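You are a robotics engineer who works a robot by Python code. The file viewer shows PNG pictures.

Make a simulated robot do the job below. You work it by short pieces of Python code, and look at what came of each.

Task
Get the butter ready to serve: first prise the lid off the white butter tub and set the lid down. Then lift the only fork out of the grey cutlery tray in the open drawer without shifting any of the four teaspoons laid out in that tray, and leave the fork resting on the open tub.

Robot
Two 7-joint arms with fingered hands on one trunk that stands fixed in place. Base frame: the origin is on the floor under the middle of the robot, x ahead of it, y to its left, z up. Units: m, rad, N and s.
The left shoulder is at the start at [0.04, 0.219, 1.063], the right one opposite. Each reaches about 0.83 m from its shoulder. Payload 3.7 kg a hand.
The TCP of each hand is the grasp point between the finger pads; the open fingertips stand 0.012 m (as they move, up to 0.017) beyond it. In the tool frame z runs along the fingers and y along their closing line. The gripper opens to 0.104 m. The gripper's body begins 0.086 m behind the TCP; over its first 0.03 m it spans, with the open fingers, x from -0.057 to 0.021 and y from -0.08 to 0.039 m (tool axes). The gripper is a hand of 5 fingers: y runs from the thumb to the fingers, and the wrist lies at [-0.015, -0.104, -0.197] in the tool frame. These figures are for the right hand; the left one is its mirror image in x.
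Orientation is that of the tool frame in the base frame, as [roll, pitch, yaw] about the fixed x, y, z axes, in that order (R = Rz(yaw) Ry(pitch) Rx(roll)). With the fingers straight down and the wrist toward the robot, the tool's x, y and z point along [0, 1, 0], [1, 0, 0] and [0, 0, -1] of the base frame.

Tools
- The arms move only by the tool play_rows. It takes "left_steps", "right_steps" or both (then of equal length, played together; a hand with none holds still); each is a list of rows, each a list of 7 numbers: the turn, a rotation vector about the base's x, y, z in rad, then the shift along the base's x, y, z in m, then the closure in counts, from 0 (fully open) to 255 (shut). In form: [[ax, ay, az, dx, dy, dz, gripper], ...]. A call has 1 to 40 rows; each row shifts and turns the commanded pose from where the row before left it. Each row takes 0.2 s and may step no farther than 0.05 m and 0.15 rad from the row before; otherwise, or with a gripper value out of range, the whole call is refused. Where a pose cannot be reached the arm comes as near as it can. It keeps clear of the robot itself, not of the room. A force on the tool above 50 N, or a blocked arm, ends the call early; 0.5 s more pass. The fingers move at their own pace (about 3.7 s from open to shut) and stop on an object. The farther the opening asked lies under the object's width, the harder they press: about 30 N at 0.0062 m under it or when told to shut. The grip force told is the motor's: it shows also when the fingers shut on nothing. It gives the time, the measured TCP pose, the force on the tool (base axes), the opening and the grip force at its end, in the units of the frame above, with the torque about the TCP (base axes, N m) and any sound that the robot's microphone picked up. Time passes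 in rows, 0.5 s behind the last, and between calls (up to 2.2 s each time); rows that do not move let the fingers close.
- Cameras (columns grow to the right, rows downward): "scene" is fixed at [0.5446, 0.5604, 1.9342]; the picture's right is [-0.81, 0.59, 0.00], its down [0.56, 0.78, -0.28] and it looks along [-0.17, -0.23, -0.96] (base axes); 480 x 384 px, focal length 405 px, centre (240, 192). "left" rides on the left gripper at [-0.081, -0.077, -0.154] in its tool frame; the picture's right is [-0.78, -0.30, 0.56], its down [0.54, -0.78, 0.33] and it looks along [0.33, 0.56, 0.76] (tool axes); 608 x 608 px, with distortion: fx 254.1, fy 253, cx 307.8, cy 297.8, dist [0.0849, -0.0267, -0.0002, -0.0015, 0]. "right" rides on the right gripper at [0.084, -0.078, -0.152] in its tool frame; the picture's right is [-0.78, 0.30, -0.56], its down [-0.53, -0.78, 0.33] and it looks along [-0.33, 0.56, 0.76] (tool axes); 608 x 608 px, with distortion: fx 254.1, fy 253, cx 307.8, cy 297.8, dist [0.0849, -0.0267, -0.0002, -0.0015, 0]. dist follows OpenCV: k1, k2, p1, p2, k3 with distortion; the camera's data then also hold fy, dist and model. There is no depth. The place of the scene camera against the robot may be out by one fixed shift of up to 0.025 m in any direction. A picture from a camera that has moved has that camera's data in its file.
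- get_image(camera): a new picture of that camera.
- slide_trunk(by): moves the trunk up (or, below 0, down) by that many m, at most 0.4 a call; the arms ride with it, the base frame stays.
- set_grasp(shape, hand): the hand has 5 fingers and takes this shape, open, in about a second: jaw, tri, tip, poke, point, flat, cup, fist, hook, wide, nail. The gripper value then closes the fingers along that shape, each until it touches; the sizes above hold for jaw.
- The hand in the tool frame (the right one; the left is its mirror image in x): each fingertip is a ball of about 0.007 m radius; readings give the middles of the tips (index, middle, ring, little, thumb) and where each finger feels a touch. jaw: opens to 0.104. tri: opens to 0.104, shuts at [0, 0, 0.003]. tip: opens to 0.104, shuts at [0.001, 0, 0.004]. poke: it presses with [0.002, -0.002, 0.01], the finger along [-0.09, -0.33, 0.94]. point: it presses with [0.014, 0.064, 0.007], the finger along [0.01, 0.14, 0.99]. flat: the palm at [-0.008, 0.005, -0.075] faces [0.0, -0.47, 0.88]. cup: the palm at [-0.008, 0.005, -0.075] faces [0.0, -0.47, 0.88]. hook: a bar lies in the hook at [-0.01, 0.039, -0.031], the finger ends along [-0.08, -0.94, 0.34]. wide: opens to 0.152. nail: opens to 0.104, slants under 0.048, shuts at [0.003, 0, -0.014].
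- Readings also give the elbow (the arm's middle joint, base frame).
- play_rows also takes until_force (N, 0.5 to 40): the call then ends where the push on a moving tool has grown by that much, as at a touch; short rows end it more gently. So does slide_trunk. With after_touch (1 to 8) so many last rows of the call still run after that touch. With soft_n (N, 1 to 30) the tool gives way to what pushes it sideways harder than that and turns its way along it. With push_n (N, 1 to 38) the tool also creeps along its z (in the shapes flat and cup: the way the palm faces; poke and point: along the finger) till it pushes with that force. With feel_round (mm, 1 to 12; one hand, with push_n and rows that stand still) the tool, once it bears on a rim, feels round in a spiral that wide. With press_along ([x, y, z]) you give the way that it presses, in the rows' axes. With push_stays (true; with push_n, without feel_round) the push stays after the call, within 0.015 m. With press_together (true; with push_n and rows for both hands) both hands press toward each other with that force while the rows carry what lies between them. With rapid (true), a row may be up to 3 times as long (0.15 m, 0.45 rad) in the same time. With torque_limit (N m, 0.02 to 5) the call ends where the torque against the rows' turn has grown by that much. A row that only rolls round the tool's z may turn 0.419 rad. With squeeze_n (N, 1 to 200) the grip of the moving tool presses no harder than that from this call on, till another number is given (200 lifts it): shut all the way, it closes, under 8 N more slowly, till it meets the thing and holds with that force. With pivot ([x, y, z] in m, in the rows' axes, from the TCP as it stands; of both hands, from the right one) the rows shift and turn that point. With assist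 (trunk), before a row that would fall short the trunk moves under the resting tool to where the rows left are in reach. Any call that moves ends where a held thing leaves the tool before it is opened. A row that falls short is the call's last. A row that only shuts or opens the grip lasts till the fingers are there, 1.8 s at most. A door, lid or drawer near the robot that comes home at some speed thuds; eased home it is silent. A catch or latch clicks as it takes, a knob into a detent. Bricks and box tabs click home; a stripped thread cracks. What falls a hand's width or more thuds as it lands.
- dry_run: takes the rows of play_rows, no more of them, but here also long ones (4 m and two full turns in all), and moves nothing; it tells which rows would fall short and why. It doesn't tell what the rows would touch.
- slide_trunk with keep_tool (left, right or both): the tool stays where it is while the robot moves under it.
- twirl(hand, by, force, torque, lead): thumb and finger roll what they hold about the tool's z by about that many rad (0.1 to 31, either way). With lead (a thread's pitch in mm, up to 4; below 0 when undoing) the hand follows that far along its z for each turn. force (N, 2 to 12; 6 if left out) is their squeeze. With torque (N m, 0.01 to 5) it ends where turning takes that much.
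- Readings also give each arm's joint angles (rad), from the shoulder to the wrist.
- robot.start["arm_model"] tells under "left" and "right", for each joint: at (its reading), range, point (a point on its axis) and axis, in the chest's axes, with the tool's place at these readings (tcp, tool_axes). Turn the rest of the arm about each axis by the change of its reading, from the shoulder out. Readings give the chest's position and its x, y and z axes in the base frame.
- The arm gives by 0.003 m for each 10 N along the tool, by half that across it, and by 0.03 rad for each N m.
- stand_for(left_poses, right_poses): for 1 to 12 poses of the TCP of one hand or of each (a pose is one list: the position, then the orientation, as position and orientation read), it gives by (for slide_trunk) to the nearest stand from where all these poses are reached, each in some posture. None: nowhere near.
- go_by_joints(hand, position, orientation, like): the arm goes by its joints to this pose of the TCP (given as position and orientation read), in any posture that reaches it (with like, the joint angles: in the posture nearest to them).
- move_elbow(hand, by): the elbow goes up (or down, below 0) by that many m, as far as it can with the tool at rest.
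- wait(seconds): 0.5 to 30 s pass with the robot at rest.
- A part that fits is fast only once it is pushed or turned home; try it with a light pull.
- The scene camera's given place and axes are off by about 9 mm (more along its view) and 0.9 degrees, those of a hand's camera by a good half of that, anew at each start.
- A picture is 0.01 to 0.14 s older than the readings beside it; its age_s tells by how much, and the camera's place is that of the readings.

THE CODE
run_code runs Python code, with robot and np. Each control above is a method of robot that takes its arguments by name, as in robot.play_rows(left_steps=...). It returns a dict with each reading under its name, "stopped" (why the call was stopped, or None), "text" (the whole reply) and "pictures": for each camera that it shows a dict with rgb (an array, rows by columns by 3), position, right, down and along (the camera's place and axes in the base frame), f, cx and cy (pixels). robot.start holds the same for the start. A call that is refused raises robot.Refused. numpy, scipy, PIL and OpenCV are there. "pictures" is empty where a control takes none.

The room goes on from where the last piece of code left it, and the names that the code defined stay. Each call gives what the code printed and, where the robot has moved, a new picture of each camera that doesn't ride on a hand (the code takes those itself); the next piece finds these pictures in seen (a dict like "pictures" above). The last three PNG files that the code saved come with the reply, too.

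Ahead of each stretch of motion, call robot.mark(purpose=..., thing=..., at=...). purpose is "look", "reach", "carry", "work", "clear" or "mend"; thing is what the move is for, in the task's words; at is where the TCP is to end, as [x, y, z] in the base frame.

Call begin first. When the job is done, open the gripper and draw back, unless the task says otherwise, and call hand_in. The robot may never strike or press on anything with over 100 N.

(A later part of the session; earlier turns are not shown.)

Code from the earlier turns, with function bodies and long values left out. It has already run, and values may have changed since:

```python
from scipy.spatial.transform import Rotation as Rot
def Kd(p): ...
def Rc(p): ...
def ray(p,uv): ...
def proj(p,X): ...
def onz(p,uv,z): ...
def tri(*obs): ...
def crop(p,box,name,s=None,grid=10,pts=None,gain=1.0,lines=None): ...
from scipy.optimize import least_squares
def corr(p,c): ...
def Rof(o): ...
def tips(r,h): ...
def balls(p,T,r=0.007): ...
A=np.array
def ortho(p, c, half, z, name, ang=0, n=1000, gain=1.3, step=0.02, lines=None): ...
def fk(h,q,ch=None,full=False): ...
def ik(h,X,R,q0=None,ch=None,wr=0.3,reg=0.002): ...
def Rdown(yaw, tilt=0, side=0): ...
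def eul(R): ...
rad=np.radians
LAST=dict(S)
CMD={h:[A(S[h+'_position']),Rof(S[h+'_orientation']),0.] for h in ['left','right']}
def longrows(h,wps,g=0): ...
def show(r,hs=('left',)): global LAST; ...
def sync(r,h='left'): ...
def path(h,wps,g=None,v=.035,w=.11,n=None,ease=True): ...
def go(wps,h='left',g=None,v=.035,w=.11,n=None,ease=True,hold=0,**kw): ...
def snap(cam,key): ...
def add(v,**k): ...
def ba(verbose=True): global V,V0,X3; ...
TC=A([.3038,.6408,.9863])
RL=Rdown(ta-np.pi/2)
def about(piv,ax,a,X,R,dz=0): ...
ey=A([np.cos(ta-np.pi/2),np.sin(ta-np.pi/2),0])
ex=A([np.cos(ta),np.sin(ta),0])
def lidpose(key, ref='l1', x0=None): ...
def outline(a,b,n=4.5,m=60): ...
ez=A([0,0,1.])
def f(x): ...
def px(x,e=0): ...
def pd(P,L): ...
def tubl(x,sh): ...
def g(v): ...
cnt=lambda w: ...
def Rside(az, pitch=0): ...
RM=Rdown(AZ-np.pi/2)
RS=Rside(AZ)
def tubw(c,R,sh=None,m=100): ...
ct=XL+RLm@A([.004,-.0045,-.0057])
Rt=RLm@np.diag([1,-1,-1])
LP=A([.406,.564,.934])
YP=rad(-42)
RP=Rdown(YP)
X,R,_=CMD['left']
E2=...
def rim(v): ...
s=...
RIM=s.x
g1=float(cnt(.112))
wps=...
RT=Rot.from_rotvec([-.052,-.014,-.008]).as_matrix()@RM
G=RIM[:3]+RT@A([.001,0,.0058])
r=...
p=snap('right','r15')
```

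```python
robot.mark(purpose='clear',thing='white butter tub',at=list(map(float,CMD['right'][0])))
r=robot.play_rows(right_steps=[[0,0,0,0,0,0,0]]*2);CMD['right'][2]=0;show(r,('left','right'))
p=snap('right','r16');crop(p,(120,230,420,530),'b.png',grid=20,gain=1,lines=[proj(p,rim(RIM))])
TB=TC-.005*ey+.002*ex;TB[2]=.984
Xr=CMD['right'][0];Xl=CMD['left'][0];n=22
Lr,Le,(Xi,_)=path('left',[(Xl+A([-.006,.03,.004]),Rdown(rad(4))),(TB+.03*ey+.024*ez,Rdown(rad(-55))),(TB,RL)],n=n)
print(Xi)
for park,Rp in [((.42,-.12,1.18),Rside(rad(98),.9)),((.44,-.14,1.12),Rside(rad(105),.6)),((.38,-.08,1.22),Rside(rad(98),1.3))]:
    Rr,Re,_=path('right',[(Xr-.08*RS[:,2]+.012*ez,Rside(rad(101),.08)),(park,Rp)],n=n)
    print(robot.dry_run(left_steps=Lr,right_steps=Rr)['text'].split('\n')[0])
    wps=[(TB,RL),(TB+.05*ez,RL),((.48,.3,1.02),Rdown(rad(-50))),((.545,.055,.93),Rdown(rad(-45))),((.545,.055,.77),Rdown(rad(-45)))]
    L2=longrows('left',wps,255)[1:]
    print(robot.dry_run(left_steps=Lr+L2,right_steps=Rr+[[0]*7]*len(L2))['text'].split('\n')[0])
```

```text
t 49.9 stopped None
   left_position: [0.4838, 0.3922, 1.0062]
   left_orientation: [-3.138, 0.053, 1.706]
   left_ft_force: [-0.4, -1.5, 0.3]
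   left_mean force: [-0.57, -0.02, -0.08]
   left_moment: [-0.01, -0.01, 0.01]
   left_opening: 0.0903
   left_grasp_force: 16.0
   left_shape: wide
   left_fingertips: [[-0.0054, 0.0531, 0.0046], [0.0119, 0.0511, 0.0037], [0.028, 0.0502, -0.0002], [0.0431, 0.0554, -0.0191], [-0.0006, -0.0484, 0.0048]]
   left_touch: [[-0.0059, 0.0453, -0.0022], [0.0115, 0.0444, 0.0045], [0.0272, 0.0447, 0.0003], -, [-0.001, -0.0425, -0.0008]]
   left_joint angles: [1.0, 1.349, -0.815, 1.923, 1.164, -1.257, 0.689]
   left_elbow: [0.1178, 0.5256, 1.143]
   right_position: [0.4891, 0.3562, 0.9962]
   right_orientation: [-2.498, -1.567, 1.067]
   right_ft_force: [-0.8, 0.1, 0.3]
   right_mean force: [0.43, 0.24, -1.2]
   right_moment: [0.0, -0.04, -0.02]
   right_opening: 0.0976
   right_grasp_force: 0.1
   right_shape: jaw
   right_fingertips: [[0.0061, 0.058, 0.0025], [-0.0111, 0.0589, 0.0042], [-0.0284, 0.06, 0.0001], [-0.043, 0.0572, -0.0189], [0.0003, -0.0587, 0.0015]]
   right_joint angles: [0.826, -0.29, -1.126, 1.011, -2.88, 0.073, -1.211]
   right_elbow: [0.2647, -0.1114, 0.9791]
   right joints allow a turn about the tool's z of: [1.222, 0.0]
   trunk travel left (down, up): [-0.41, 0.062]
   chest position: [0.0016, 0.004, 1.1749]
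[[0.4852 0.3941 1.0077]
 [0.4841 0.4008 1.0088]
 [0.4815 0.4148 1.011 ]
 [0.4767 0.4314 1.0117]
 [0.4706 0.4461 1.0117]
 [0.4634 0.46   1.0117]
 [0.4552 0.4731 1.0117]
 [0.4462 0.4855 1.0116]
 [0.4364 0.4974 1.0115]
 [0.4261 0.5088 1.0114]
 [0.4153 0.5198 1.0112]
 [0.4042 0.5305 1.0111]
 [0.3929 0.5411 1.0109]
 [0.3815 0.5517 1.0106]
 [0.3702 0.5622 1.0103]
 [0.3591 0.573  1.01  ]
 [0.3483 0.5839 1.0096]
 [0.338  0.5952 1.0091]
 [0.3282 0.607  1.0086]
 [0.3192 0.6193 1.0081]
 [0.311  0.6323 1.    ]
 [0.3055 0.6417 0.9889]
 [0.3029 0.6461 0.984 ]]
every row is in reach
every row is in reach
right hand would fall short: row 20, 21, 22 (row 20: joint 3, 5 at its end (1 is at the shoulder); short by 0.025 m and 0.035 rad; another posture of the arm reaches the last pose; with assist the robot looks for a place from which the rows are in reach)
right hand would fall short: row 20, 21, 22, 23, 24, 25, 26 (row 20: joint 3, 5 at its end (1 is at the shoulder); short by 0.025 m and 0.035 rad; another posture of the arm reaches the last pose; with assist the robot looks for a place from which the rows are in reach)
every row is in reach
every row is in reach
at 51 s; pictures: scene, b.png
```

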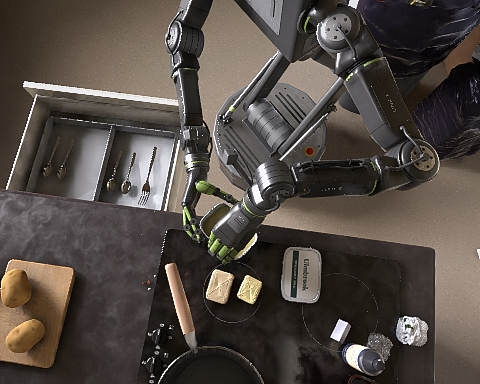

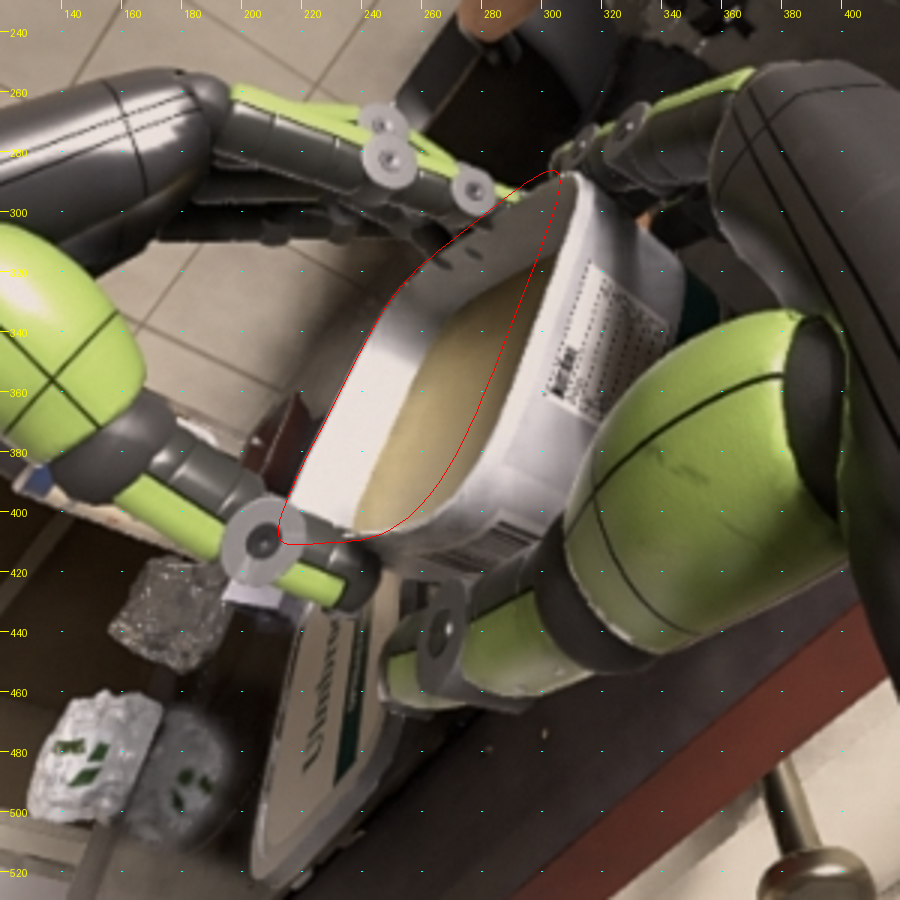

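```python
p=snap('right','r17');q=snap('left','l17')
crop(p,(200,270,360,430),'a.png',lines=[proj(p,rim(RIM))],gain=.8)
crop(q,(230,240,450,460),'b.png',gain=1.3,lines=[proj(q,rim(RIM))])
print(np.abs(p['rgb'][280:410,210:320].astype(float)-V['r16']['rgb'][280:410,210:320]).mean())
```

```text
13.063613053613054
at 53 s; pictures: a.png, b.png
```

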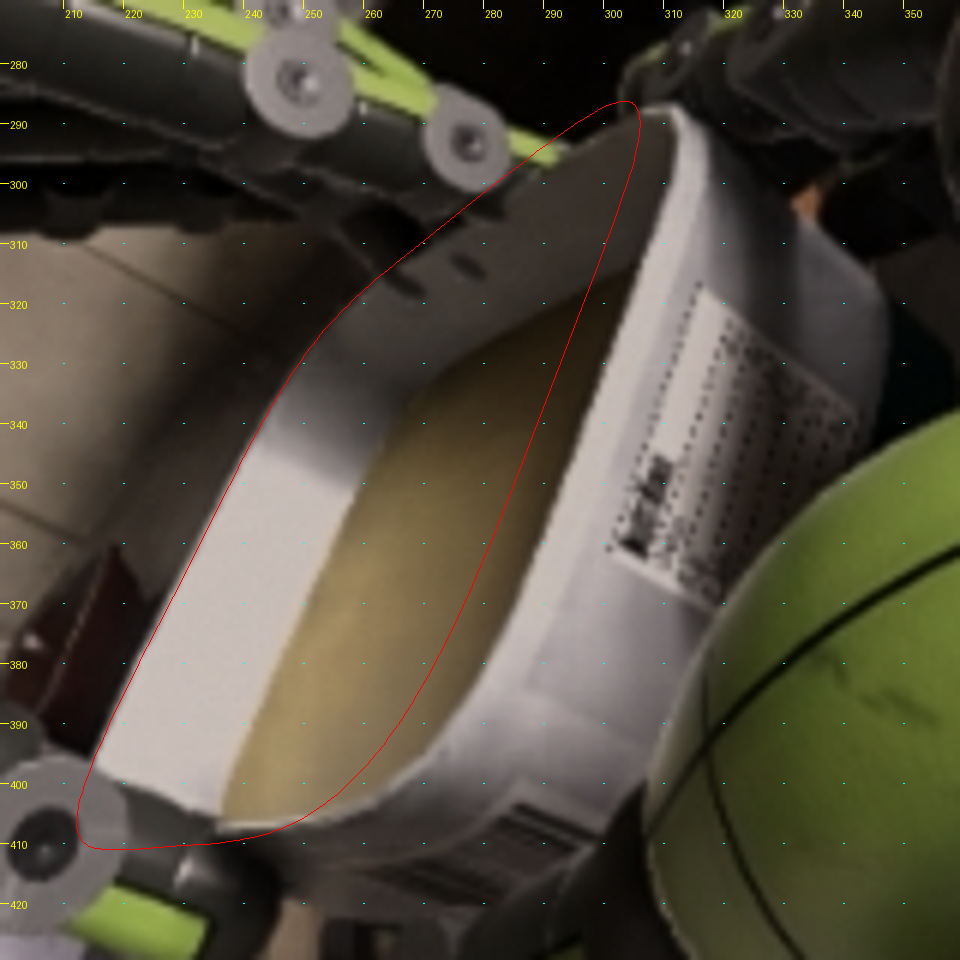

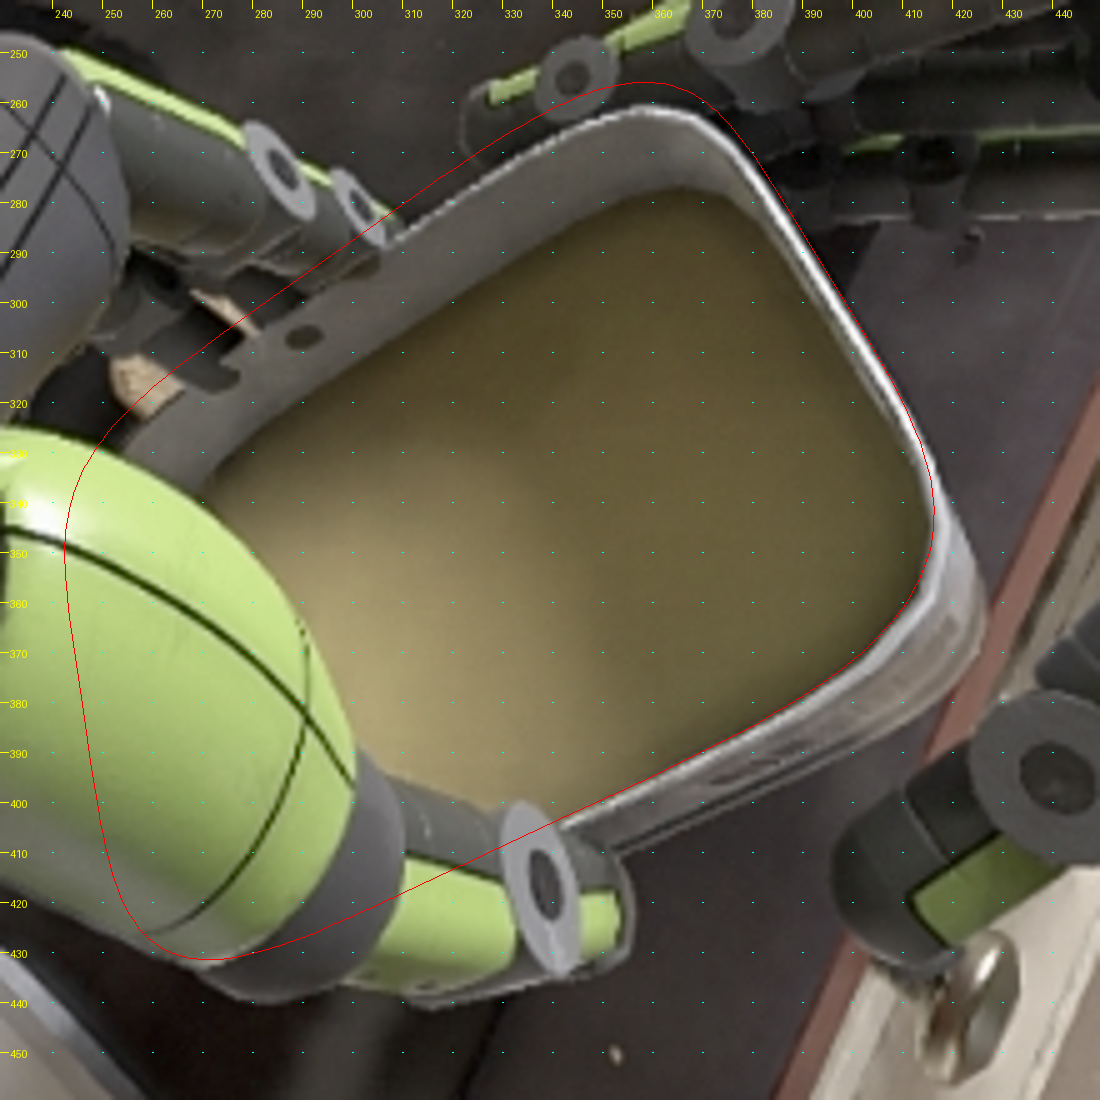

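```python
E3={'r17':[(310,287),(295,294),(275,307),(255,322),(236,354),(216,395),(238,408),(252,406),(268,397),(283,374),(300,335),(311.5,300)],
'l17':[(255,329),(310,286),(335,270),(357,260.5),(372,265),(385,283),(400,307),(414,331),(418.5,348),(412,365),(390,381.5),(350,402)]}
s=least_squares(lambda v:np.concatenate([pd(P,proj(V[k],rim(np.r_[v,RIM[6:]]))) for k,P in E3.items()]),RIM[:6],x_scale=[.001]*3+[.01]*3)
Rtub=Rot.from_rotvec(s.x[3:6]).as_matrix()@Rt@np.diag([1,-1,-1]);Rh=Rof(LAST['left_orientation'])
rel=Rh.T@Rtub;off=(s.x[:3]-A(LAST['left_position']))@Rh
print(s.x,s.fun.std(),Rot.from_matrix(rel).as_rotvec(),off)
assert Rot.from_matrix(rel).magnitude()<.09
RB=RL@rel.T
TB=TC-.005*ey+.002*ex-RB@off;TB[2]=.985
Xr=CMD['right'][0];Xl=CMD['left'][0];n=22
Lr,Le,(Xi,_)=path('left',[(Xl+A([-.006,.03,.004]),Rdown(rad(4))@rel.T),(TB+.03*ey+.022*ez,Rdown(rad(-55))@rel.T),(TB,RB)],n=n)
Rr,Re,_=path('right',[(Xr-.08*RS[:,2]+.012*ez,Rside(rad(101),.08)),((.42,-.12,1.18),Rside(rad(98),.9))],n=n)
robot.mark(purpose='carry',thing='white butter tub',at=[float(TB[0]),float(TB[1]),.975])
r=robot.play_rows(left_steps=Lr,right_steps=Rr);CMD['left']=Le;CMD['right']=Re;show(r,('left','right'))
if not r['stopped']:
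    r=go([((TB[0],TB[1],.971),RB)],v=.002,ease=False,until_force=3)
p=snap('left','l18');crop(p,(200,200,560,560),'a.png',gain=1.4,grid=20)
p=snap('right','r18');crop(p,(0,0,608,608),'b.png',s=2,grid=50,gain=1.3)
p=snap('scene','s18');crop(p,(265,215,425,345),'c.png',gain=1.2)
```

```text
[ 0.4843  0.3939  1.0115 -0.0242  0.0031  0.0172] 1.915626574228321 [ 0.0099  0.0264 -0.0175] [ 0.0014  0.0007 -0.0054]
t 58.7 stopped None
   left_position: [0.3013, 0.6454, 0.9855]
   left_orientation: [3.138, 0.031, 0.521]
   left_ft_force: [-0.1, 0.2, -2.9]
   left_moment: [0.02, 0.01, 0.02]
   left_opening: 0.0889
   left_grasp_force: 15.9
   left_shape: wide
   left_fingertips: [[-0.0054, 0.0531, 0.0046], [0.0104, 0.05, 0.0049], [0.027, 0.05, -0.0001], [0.0428, 0.0584, -0.0206], [0.0001, -0.0482, 0.0028]]
   left_touch: [[-0.0066, 0.046, -0.0017], [0.0111, 0.0466, 0.0044], [0.0272, 0.0447, -0.0007], -, [-0.0002, -0.0433, -0.0003]]
   left_joint angles: [0.922, 1.571, -0.874, 0.846, 2.178, -1.744, -1.695]
   left_elbow: [0.06, 0.5389, 1.175]
   right_position: [0.4187, -0.1212, 1.1789]
   right_orientation: [-3.137, -0.673, 1.708]
   right_ft_force: [0.3, -0.6, -0.5]
   right_moment: [0.0, 0.01, 0.03]
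   right_opening: 0.0974
   right_grasp_force: 0.1
   right_shape: jaw
   right_fingertips: [[0.0061, 0.058, 0.0025], [-0.0111, 0.0589, 0.0042], [-0.0284, 0.06, 0.0001], [-0.043, 0.0572, -0.0189], [0.0003, -0.0587, 0.0015]]
   right_joint angles: [1.939, 1.15, -1.44, 2.117, -1.375, 1.004, -1.983]
   right_elbow: [0.1778, -0.5, 1.2293]
   left joints allow a turn about the tool's z of: [0.349, -1.92]
   right joints allow a turn about the tool's z of: [5.76, -0.698]
   trunk travel left (down, up): [-0.41, 0.062]
   chest position: [0.0008, 0.0026, 1.1717]
t 61.0 stopped stopped in row 8 (left hand): the force on the tool changed by as much as was asked; the commanded pose now lies on the row's line, as far along as the tool got
   left_position: [0.3, 0.645, 0.974]
   left_orientation: [3.138, 0.031, 0.521]
   left_ft_force: [0.8, 0.4, -3.2]
   left_moment: [0.02, 0.0, 0.01]
   left_opening: 0.0899
   left_grasp_force: 16.1
   left_shape: wide
   left_fingertips: [[-0.0054, 0.0531, 0.0046], [0.0104, 0.05, 0.0049], [0.0257, 0.0484, 0.0001], [0.0428, 0.0584, -0.0206], [-0.0002, -0.0476, 0.0038]]
   left_touch: [[-0.0065, 0.0459, -0.0023], [0.011, 0.0454, 0.0038], [0.0272, 0.0441, -0.0005], -, [0.0001, -0.043, -0.0015]]
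   left_joint angles: [0.892, 1.576, -0.901, 0.855, 2.213, -1.709, -1.714]
   left_elbow: [0.0608, 0.5352, 1.1747]
   left joints allow a turn about the tool's z of: [0.349, -2.094]
   trunk travel left (down, up): [-0.41, 0.062]
   chest position: [0.0007, 0.0025, 1.1717]
   stopped in row 8 (left hand): the force on the tool changed by as much as was asked; the commanded pose now lies on the row's line, as far along as the tool got
at 62 s; pictures: scene, a.png, b.png, c.png
```

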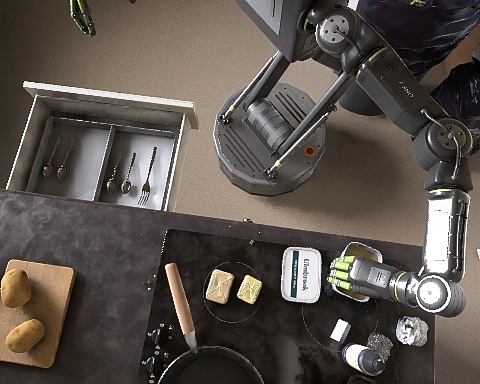

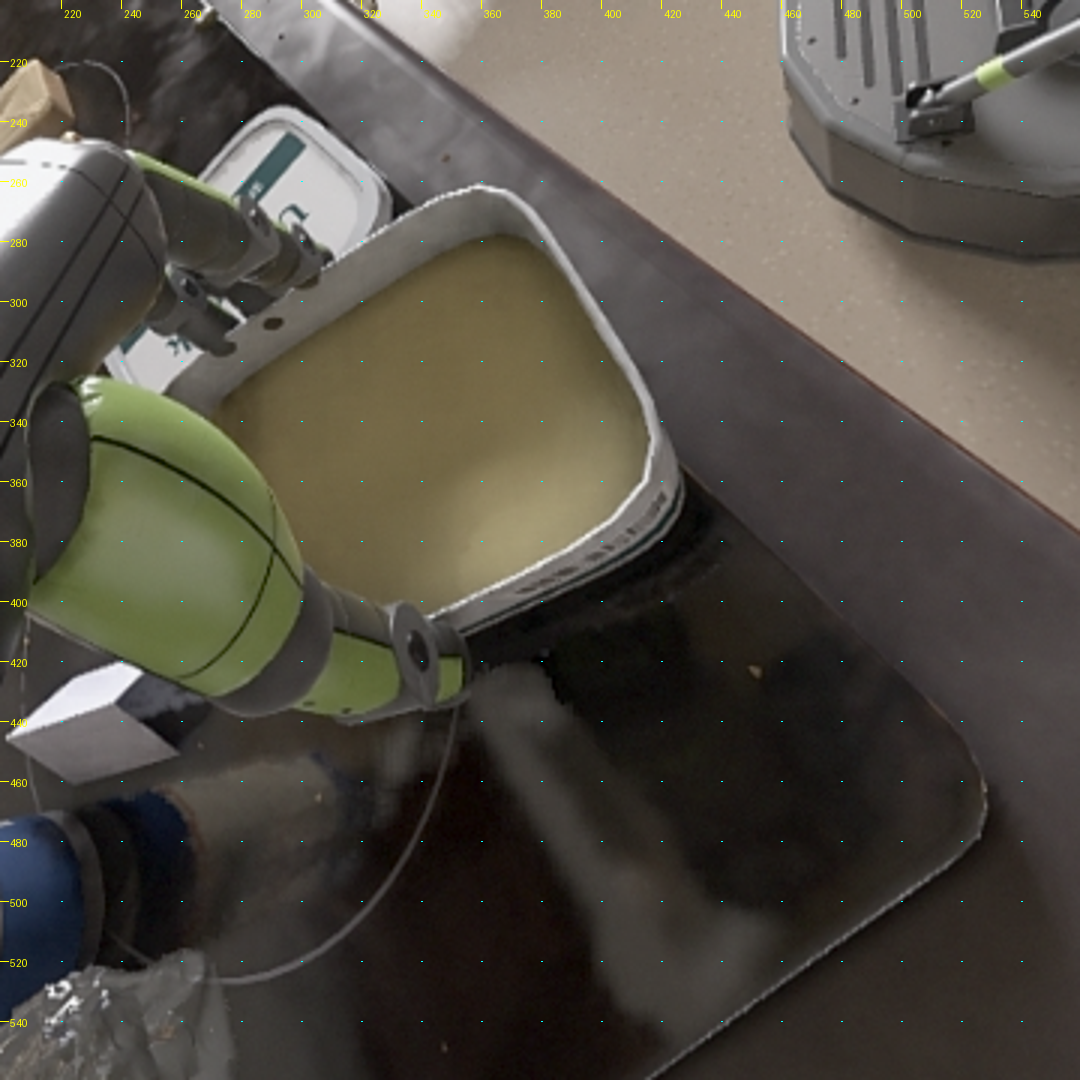

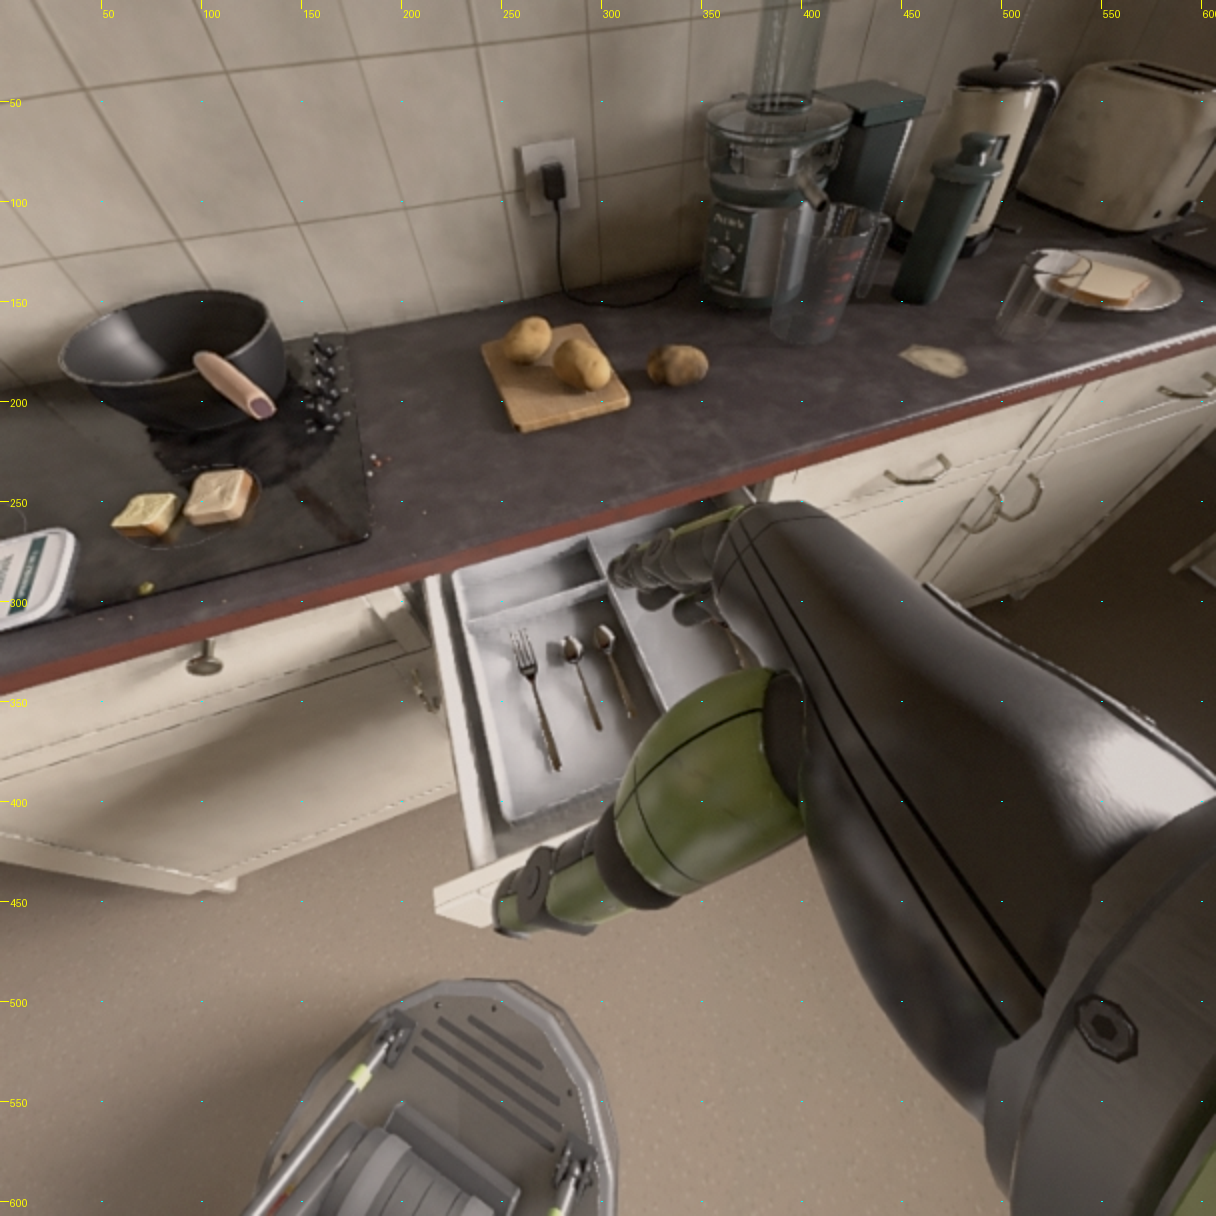

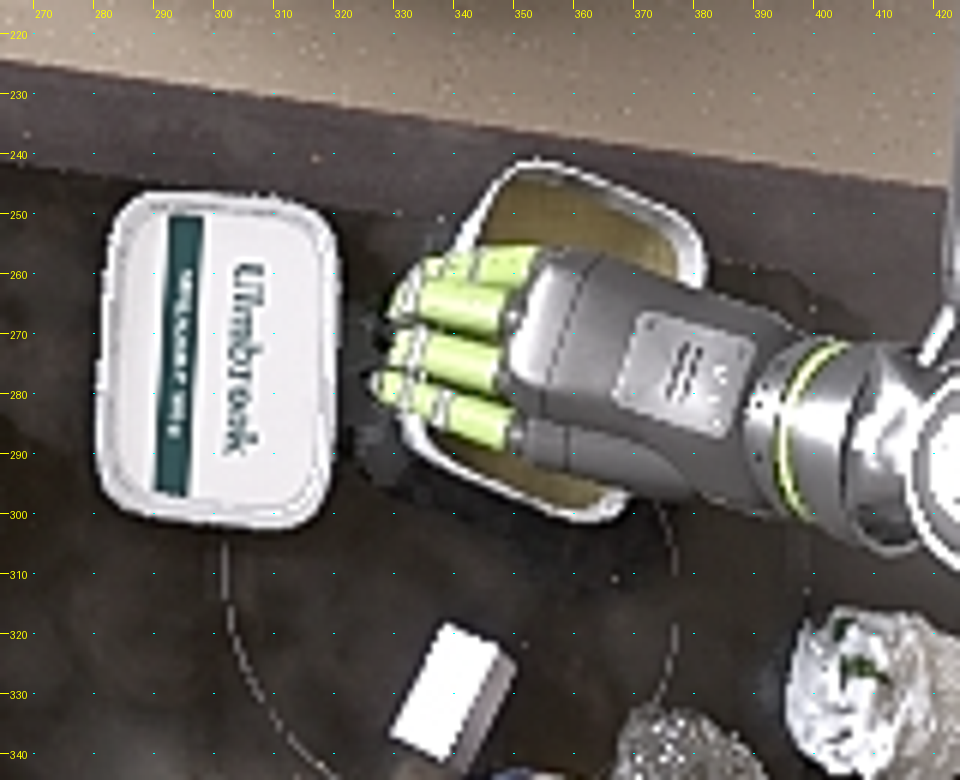

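```python
X=CMD['left'][0].copy()
U=A([.345,.545,1.03])
robot.mark(purpose='clear',thing='white butter tub',at=list(map(float,U)))
g1=float(cnt(.108))
r=robot.play_rows(left_steps=[[0,0,0,0,0,-.0015,255],[0,0,0,0,0,0,g1],[0,0,0,0,0,0,g1]]);show(r);sync(r);CMD['left'][2]=g1
if 'left_touch' not in r or all(t is None for t in r['left_touch']):
    r=go([((X[0]+.001,X[1]-.002,1.008),RL),(U,Rdown(rad(-55)))],v=.03)
    r=robot.set_grasp(shape='nail',hand='left');show(r);CMD['left'][2]=0
p=snap('left','l19');crop(p,(0,0,608,608),'a.png',s=2,gain=1.4,grid=50,lines=balls(p,tips(LAST,'left')))
p=snap('right','r19');crop(p,(220,290,340,410),'b.png',gain=1.1)
p=snap('scene','s19');crop(p,(265,205,425,345),'c.png',gain=1.2)
```

```text
t 63.9 stopped None
   left_position: [0.3006, 0.6453, 0.9723]
   left_orientation: [3.138, 0.031, 0.521]
   left_ft_force: [0.0, -0.6, -0.5]
   left_mean force: [0.19, -0.19, 0.41]
   left_moment: [-0.02, 0.01, 0.01]
   left_opening: 0.1068
   left_grasp_force: 0.0
   left_shape: wide
   left_fingertips: [[-0.0063, 0.0616, 0.002], [0.0115, 0.0615, 0.003], [0.0279, 0.061, -0.0006], [0.0433, 0.0589, -0.0207], [0.0004, -0.0612, 0.0006]]
   left_joint angles: [0.887, 1.574, -0.902, 0.85, 2.218, -1.707, -1.721]
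   left_elbow: [0.0591, 0.5349, 1.1719]
   left joints allow a turn about the tool's z of: [0.349, -2.094]
   trunk travel left (down, up): [-0.41, 0.062]
   chest position: [0.0005, 0.0021, 1.1717]
t 65.8 stopped None
   left_position: [0.3442, 0.5449, 1.0298]
   left_orientation: [3.141, -0.003, 0.614]
   left_ft_force: [-0.2, 0.7, -0.4]
   left_moment: [-0.03, 0.02, -0.01]
   left_opening: 0.1068
   left_grasp_force: 0.2
   left_shape: wide
   left_fingertips: [[-0.0063, 0.0616, 0.002], [0.0115, 0.0615, 0.003], [0.0279, 0.061, -0.0006], [0.0433, 0.0589, -0.0207], [0.0004, -0.0612, 0.0006]]
   left_joint angles: [0.92, 1.723, -0.859, 1.398, 2.26, -1.442, -1.26]
   left_elbow: [0.023, 0.5349, 1.2019]
   left joints allow a turn about the tool's z of: [0.698, -4.538]
   trunk travel left (down, up): [-0.41, 0.062]
   chest position: [0.0006, 0.001, 1.1727]
t 66.8 stopped None
   left_position: [0.3439, 0.5454, 1.0298]
   left_orientation: [3.139, -0.004, 0.617]
   left_ft_force: [-0.7, -0.9, -0.3]
   left_moment: [-0.03, 0.0, 0.01]
   left_opening: 0.0969
   left_grasp_force: 0.1
   left_shape: nail
   left_fingertips: [[-0.0001, 0.0564, 0.0024], [0.0088, -0.003, -0.0451], [0.0264, -0.0079, -0.052], [0.0368, -0.0091, -0.0568], [0.0001, -0.0598, 0.0021]]
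   left_joint angles: [0.922, 1.724, -0.86, 1.395, 2.264, -1.44, -1.265]
   left_elbow: [0.0186, 0.5333, 1.202]
   trunk travel left (down, up): [-0.41, 0.062]
   chest position: [0.0004, 0.0011, 1.1727]
at 68 s; pictures: scene, a.png, b.png, c.png
```

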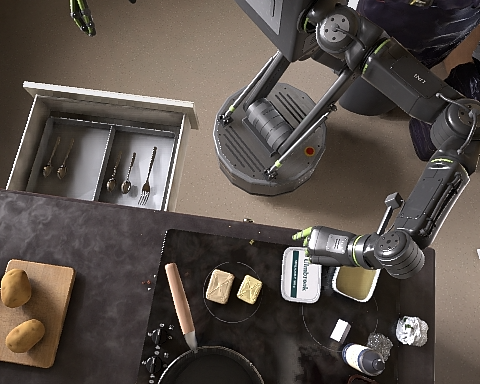

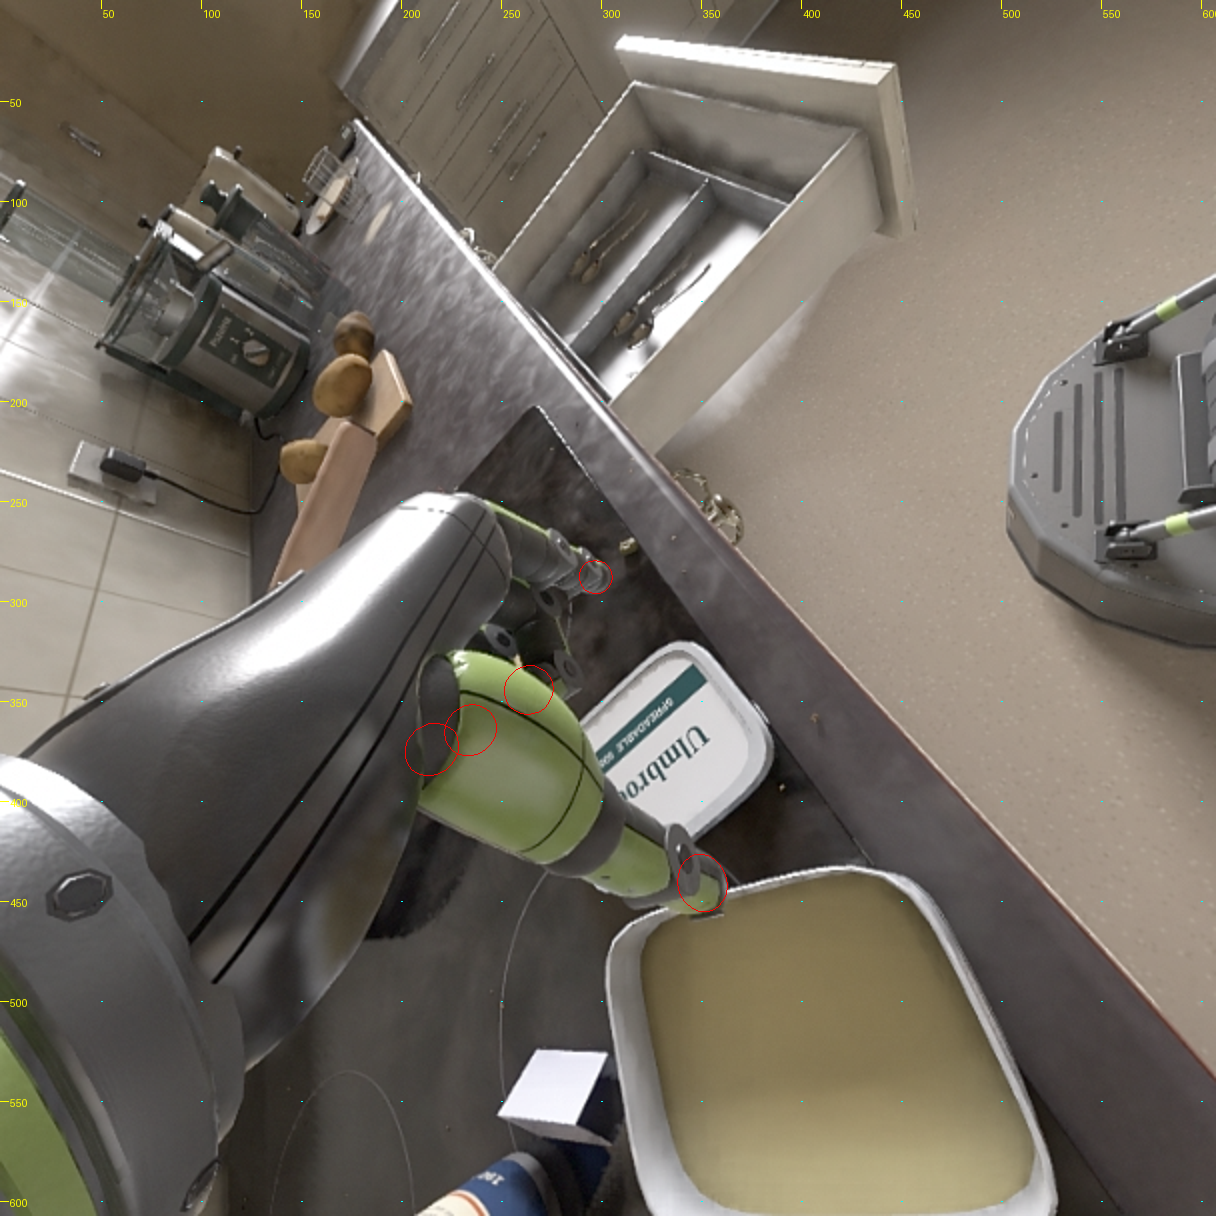

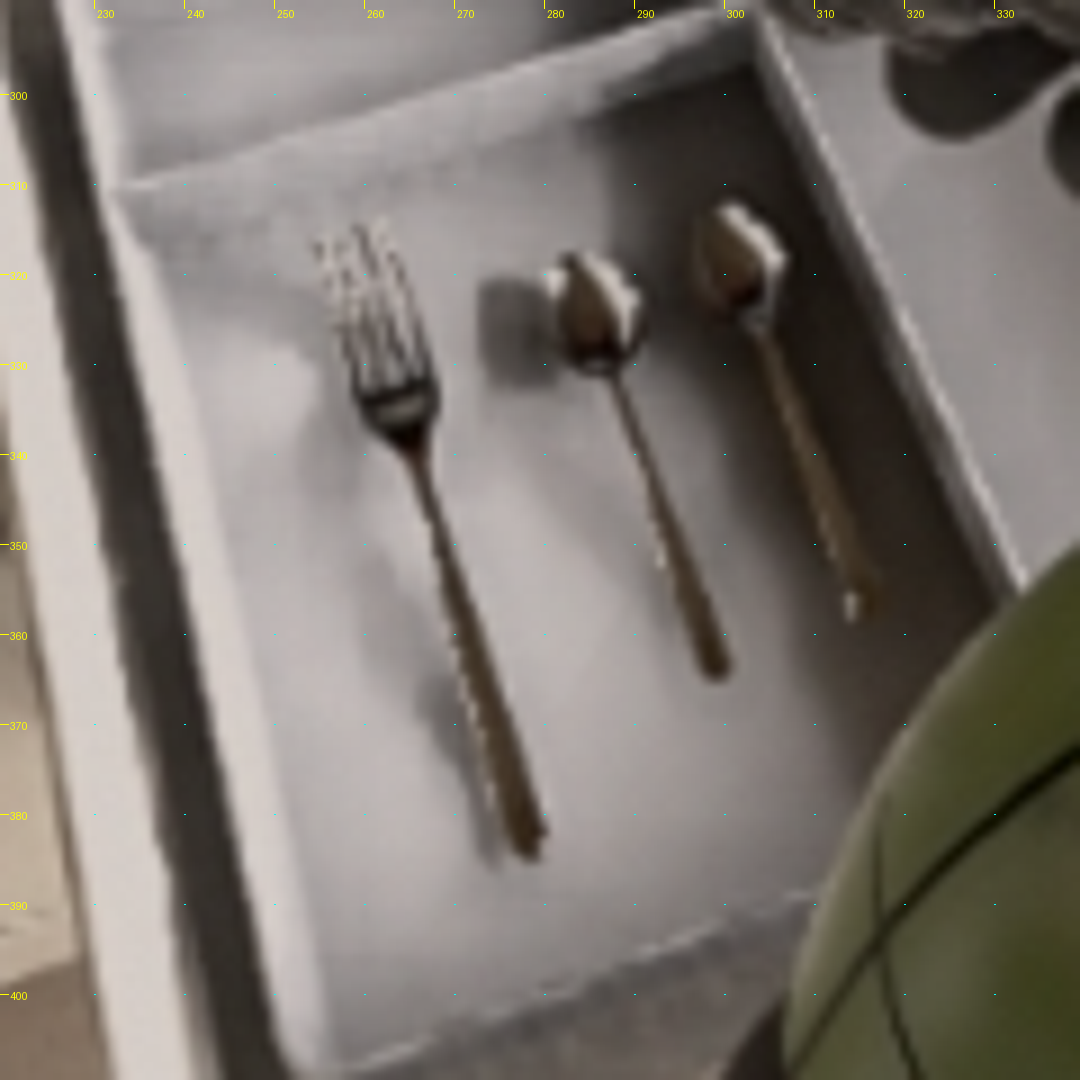

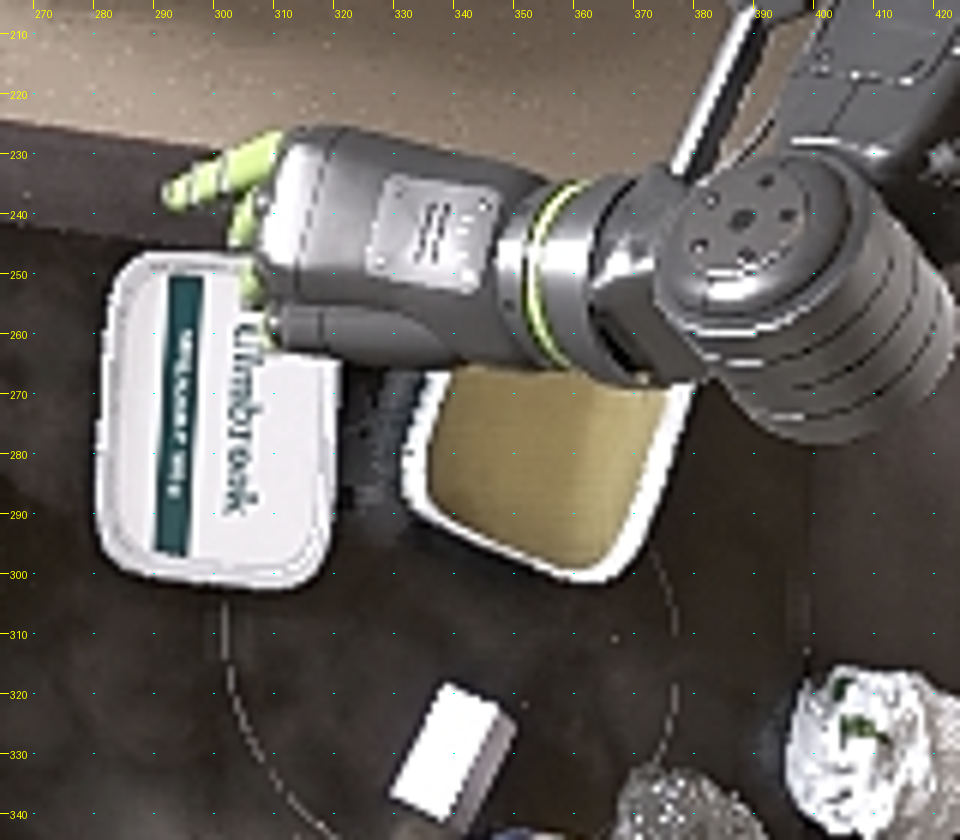

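```python
eu=A([1,1,0])/np.sqrt(2);ew=A([1,-1,0])/np.sqrt(2)
RF=Rdown(rad(-45))
F=X3['fk_end']+.099*eu;F[2]=.805
sync(LAST)
wps=[((.46,.27,1.0),Rdown(rad(-49))),((F[0]-.008,F[1]+.008,.905),RF),(F,RF)]
rows,_,(Xi,_)=path('left',wps,g=198,v=.036);print(Xi)
dr=robot.dry_run(left_steps=rows+[[0,0,0,0,0,-.05,198]])['text'];print(dr)
if dr.startswith('every'):
    robot.mark(purpose='reach',thing='fork',at=[float(F[0]),float(F[1]),.755])
    r=go(wps,g=198,v=.036)
    p=snap('left','l20');crop(p,(0,0,608,608),'a.png',s=2,gain=1.2,grid=50,lines=balls(p,tips(LAST,'left')[[0,4]]),pts=proj(p,[X3[k] for k in ['fk_end','fk_root','sp_end','divf','divx']]))
    p=snap('right','r20');crop(p,(170,240,350,420),'b.png',gain=1.1,lines=balls(p,tips(LAST,'left')[[0,4]]),pts=proj(p,[X3[k] for k in ['fk_end','fk_root','sp_end','divf','divx']]))
    crop(V['l20'],(260,260,440,440),'c.png',gain=1.2,lines=balls(V['l20'],tips(LAST,'left')[[0,4]]))
    snap('scene','s20')
```

```text
[[0.3439 0.5454 1.0298]
 [0.3484 0.5342 1.0297]
 [0.358  0.5107 1.0292]
 [0.3716 0.4775 1.0277]
 [0.3852 0.4446 1.0252]
 [0.3988 0.4122 1.022 ]
 [0.4123 0.3801 1.018 ]
 [0.4259 0.3485 1.0135]
 [0.4393 0.3172 1.0085]
 [0.4528 0.2863 1.003 ]
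 [0.4665 0.2551 0.997 ]
 [0.482  0.2199 0.9884]
 [0.4983 0.1828 0.9771]
 [0.5142 0.1469 0.9633]
 [0.5286 0.1153 0.9471]
 [0.5402 0.0914 0.9287]
 [0.5477 0.0781 0.9084]
 [0.5519 0.0736 0.8824]
 [0.5551 0.0704 0.8467]
 [0.5563 0.0693 0.8186]
 [0.5565 0.0692 0.805 ]]
every row is in reach
left fingertips at the last pose, as now bent (base frame): [[0.597, 0.028, 0.752], [0.561, 0.078, 0.802], [0.57, 0.091, 0.81], [0.577, 0.1, 0.817], [0.515, 0.111, 0.755]]
t 75.1 stopped None
   left_position: [0.5573, 0.0684, 0.8065]
   left_orientation: [-3.136, -0.004, 0.78]
   left_ft_force: [-0.2, -0.6, 0.4]
   left_moment: [0.04, -0.02, -0.04]
   left_opening: 0.0224
   left_grasp_force: 0.0
   left_shape: nail
   left_fingertips: [[-0.002, 0.0192, -0.0136], [0.0091, -0.0048, -0.0472], [0.0247, -0.0068, -0.0554], [0.037, -0.008, -0.0619], [-0.0025, -0.0193, -0.016]]
   left_joint angles: [0.946, 0.492, -1.136, 1.431, 1.002, -0.948, 0.024]
   left_elbow: [0.2811, 0.3506, 1.0094]
   left joints allow a turn about the tool's z of: [1.222, -2.618]
   trunk travel left (down, up): [-0.41, 0.062]
   chest position: [0.002, -0.0011, 1.17]
at 77 s; pictures: scene, a.png, b.png, c.png
```

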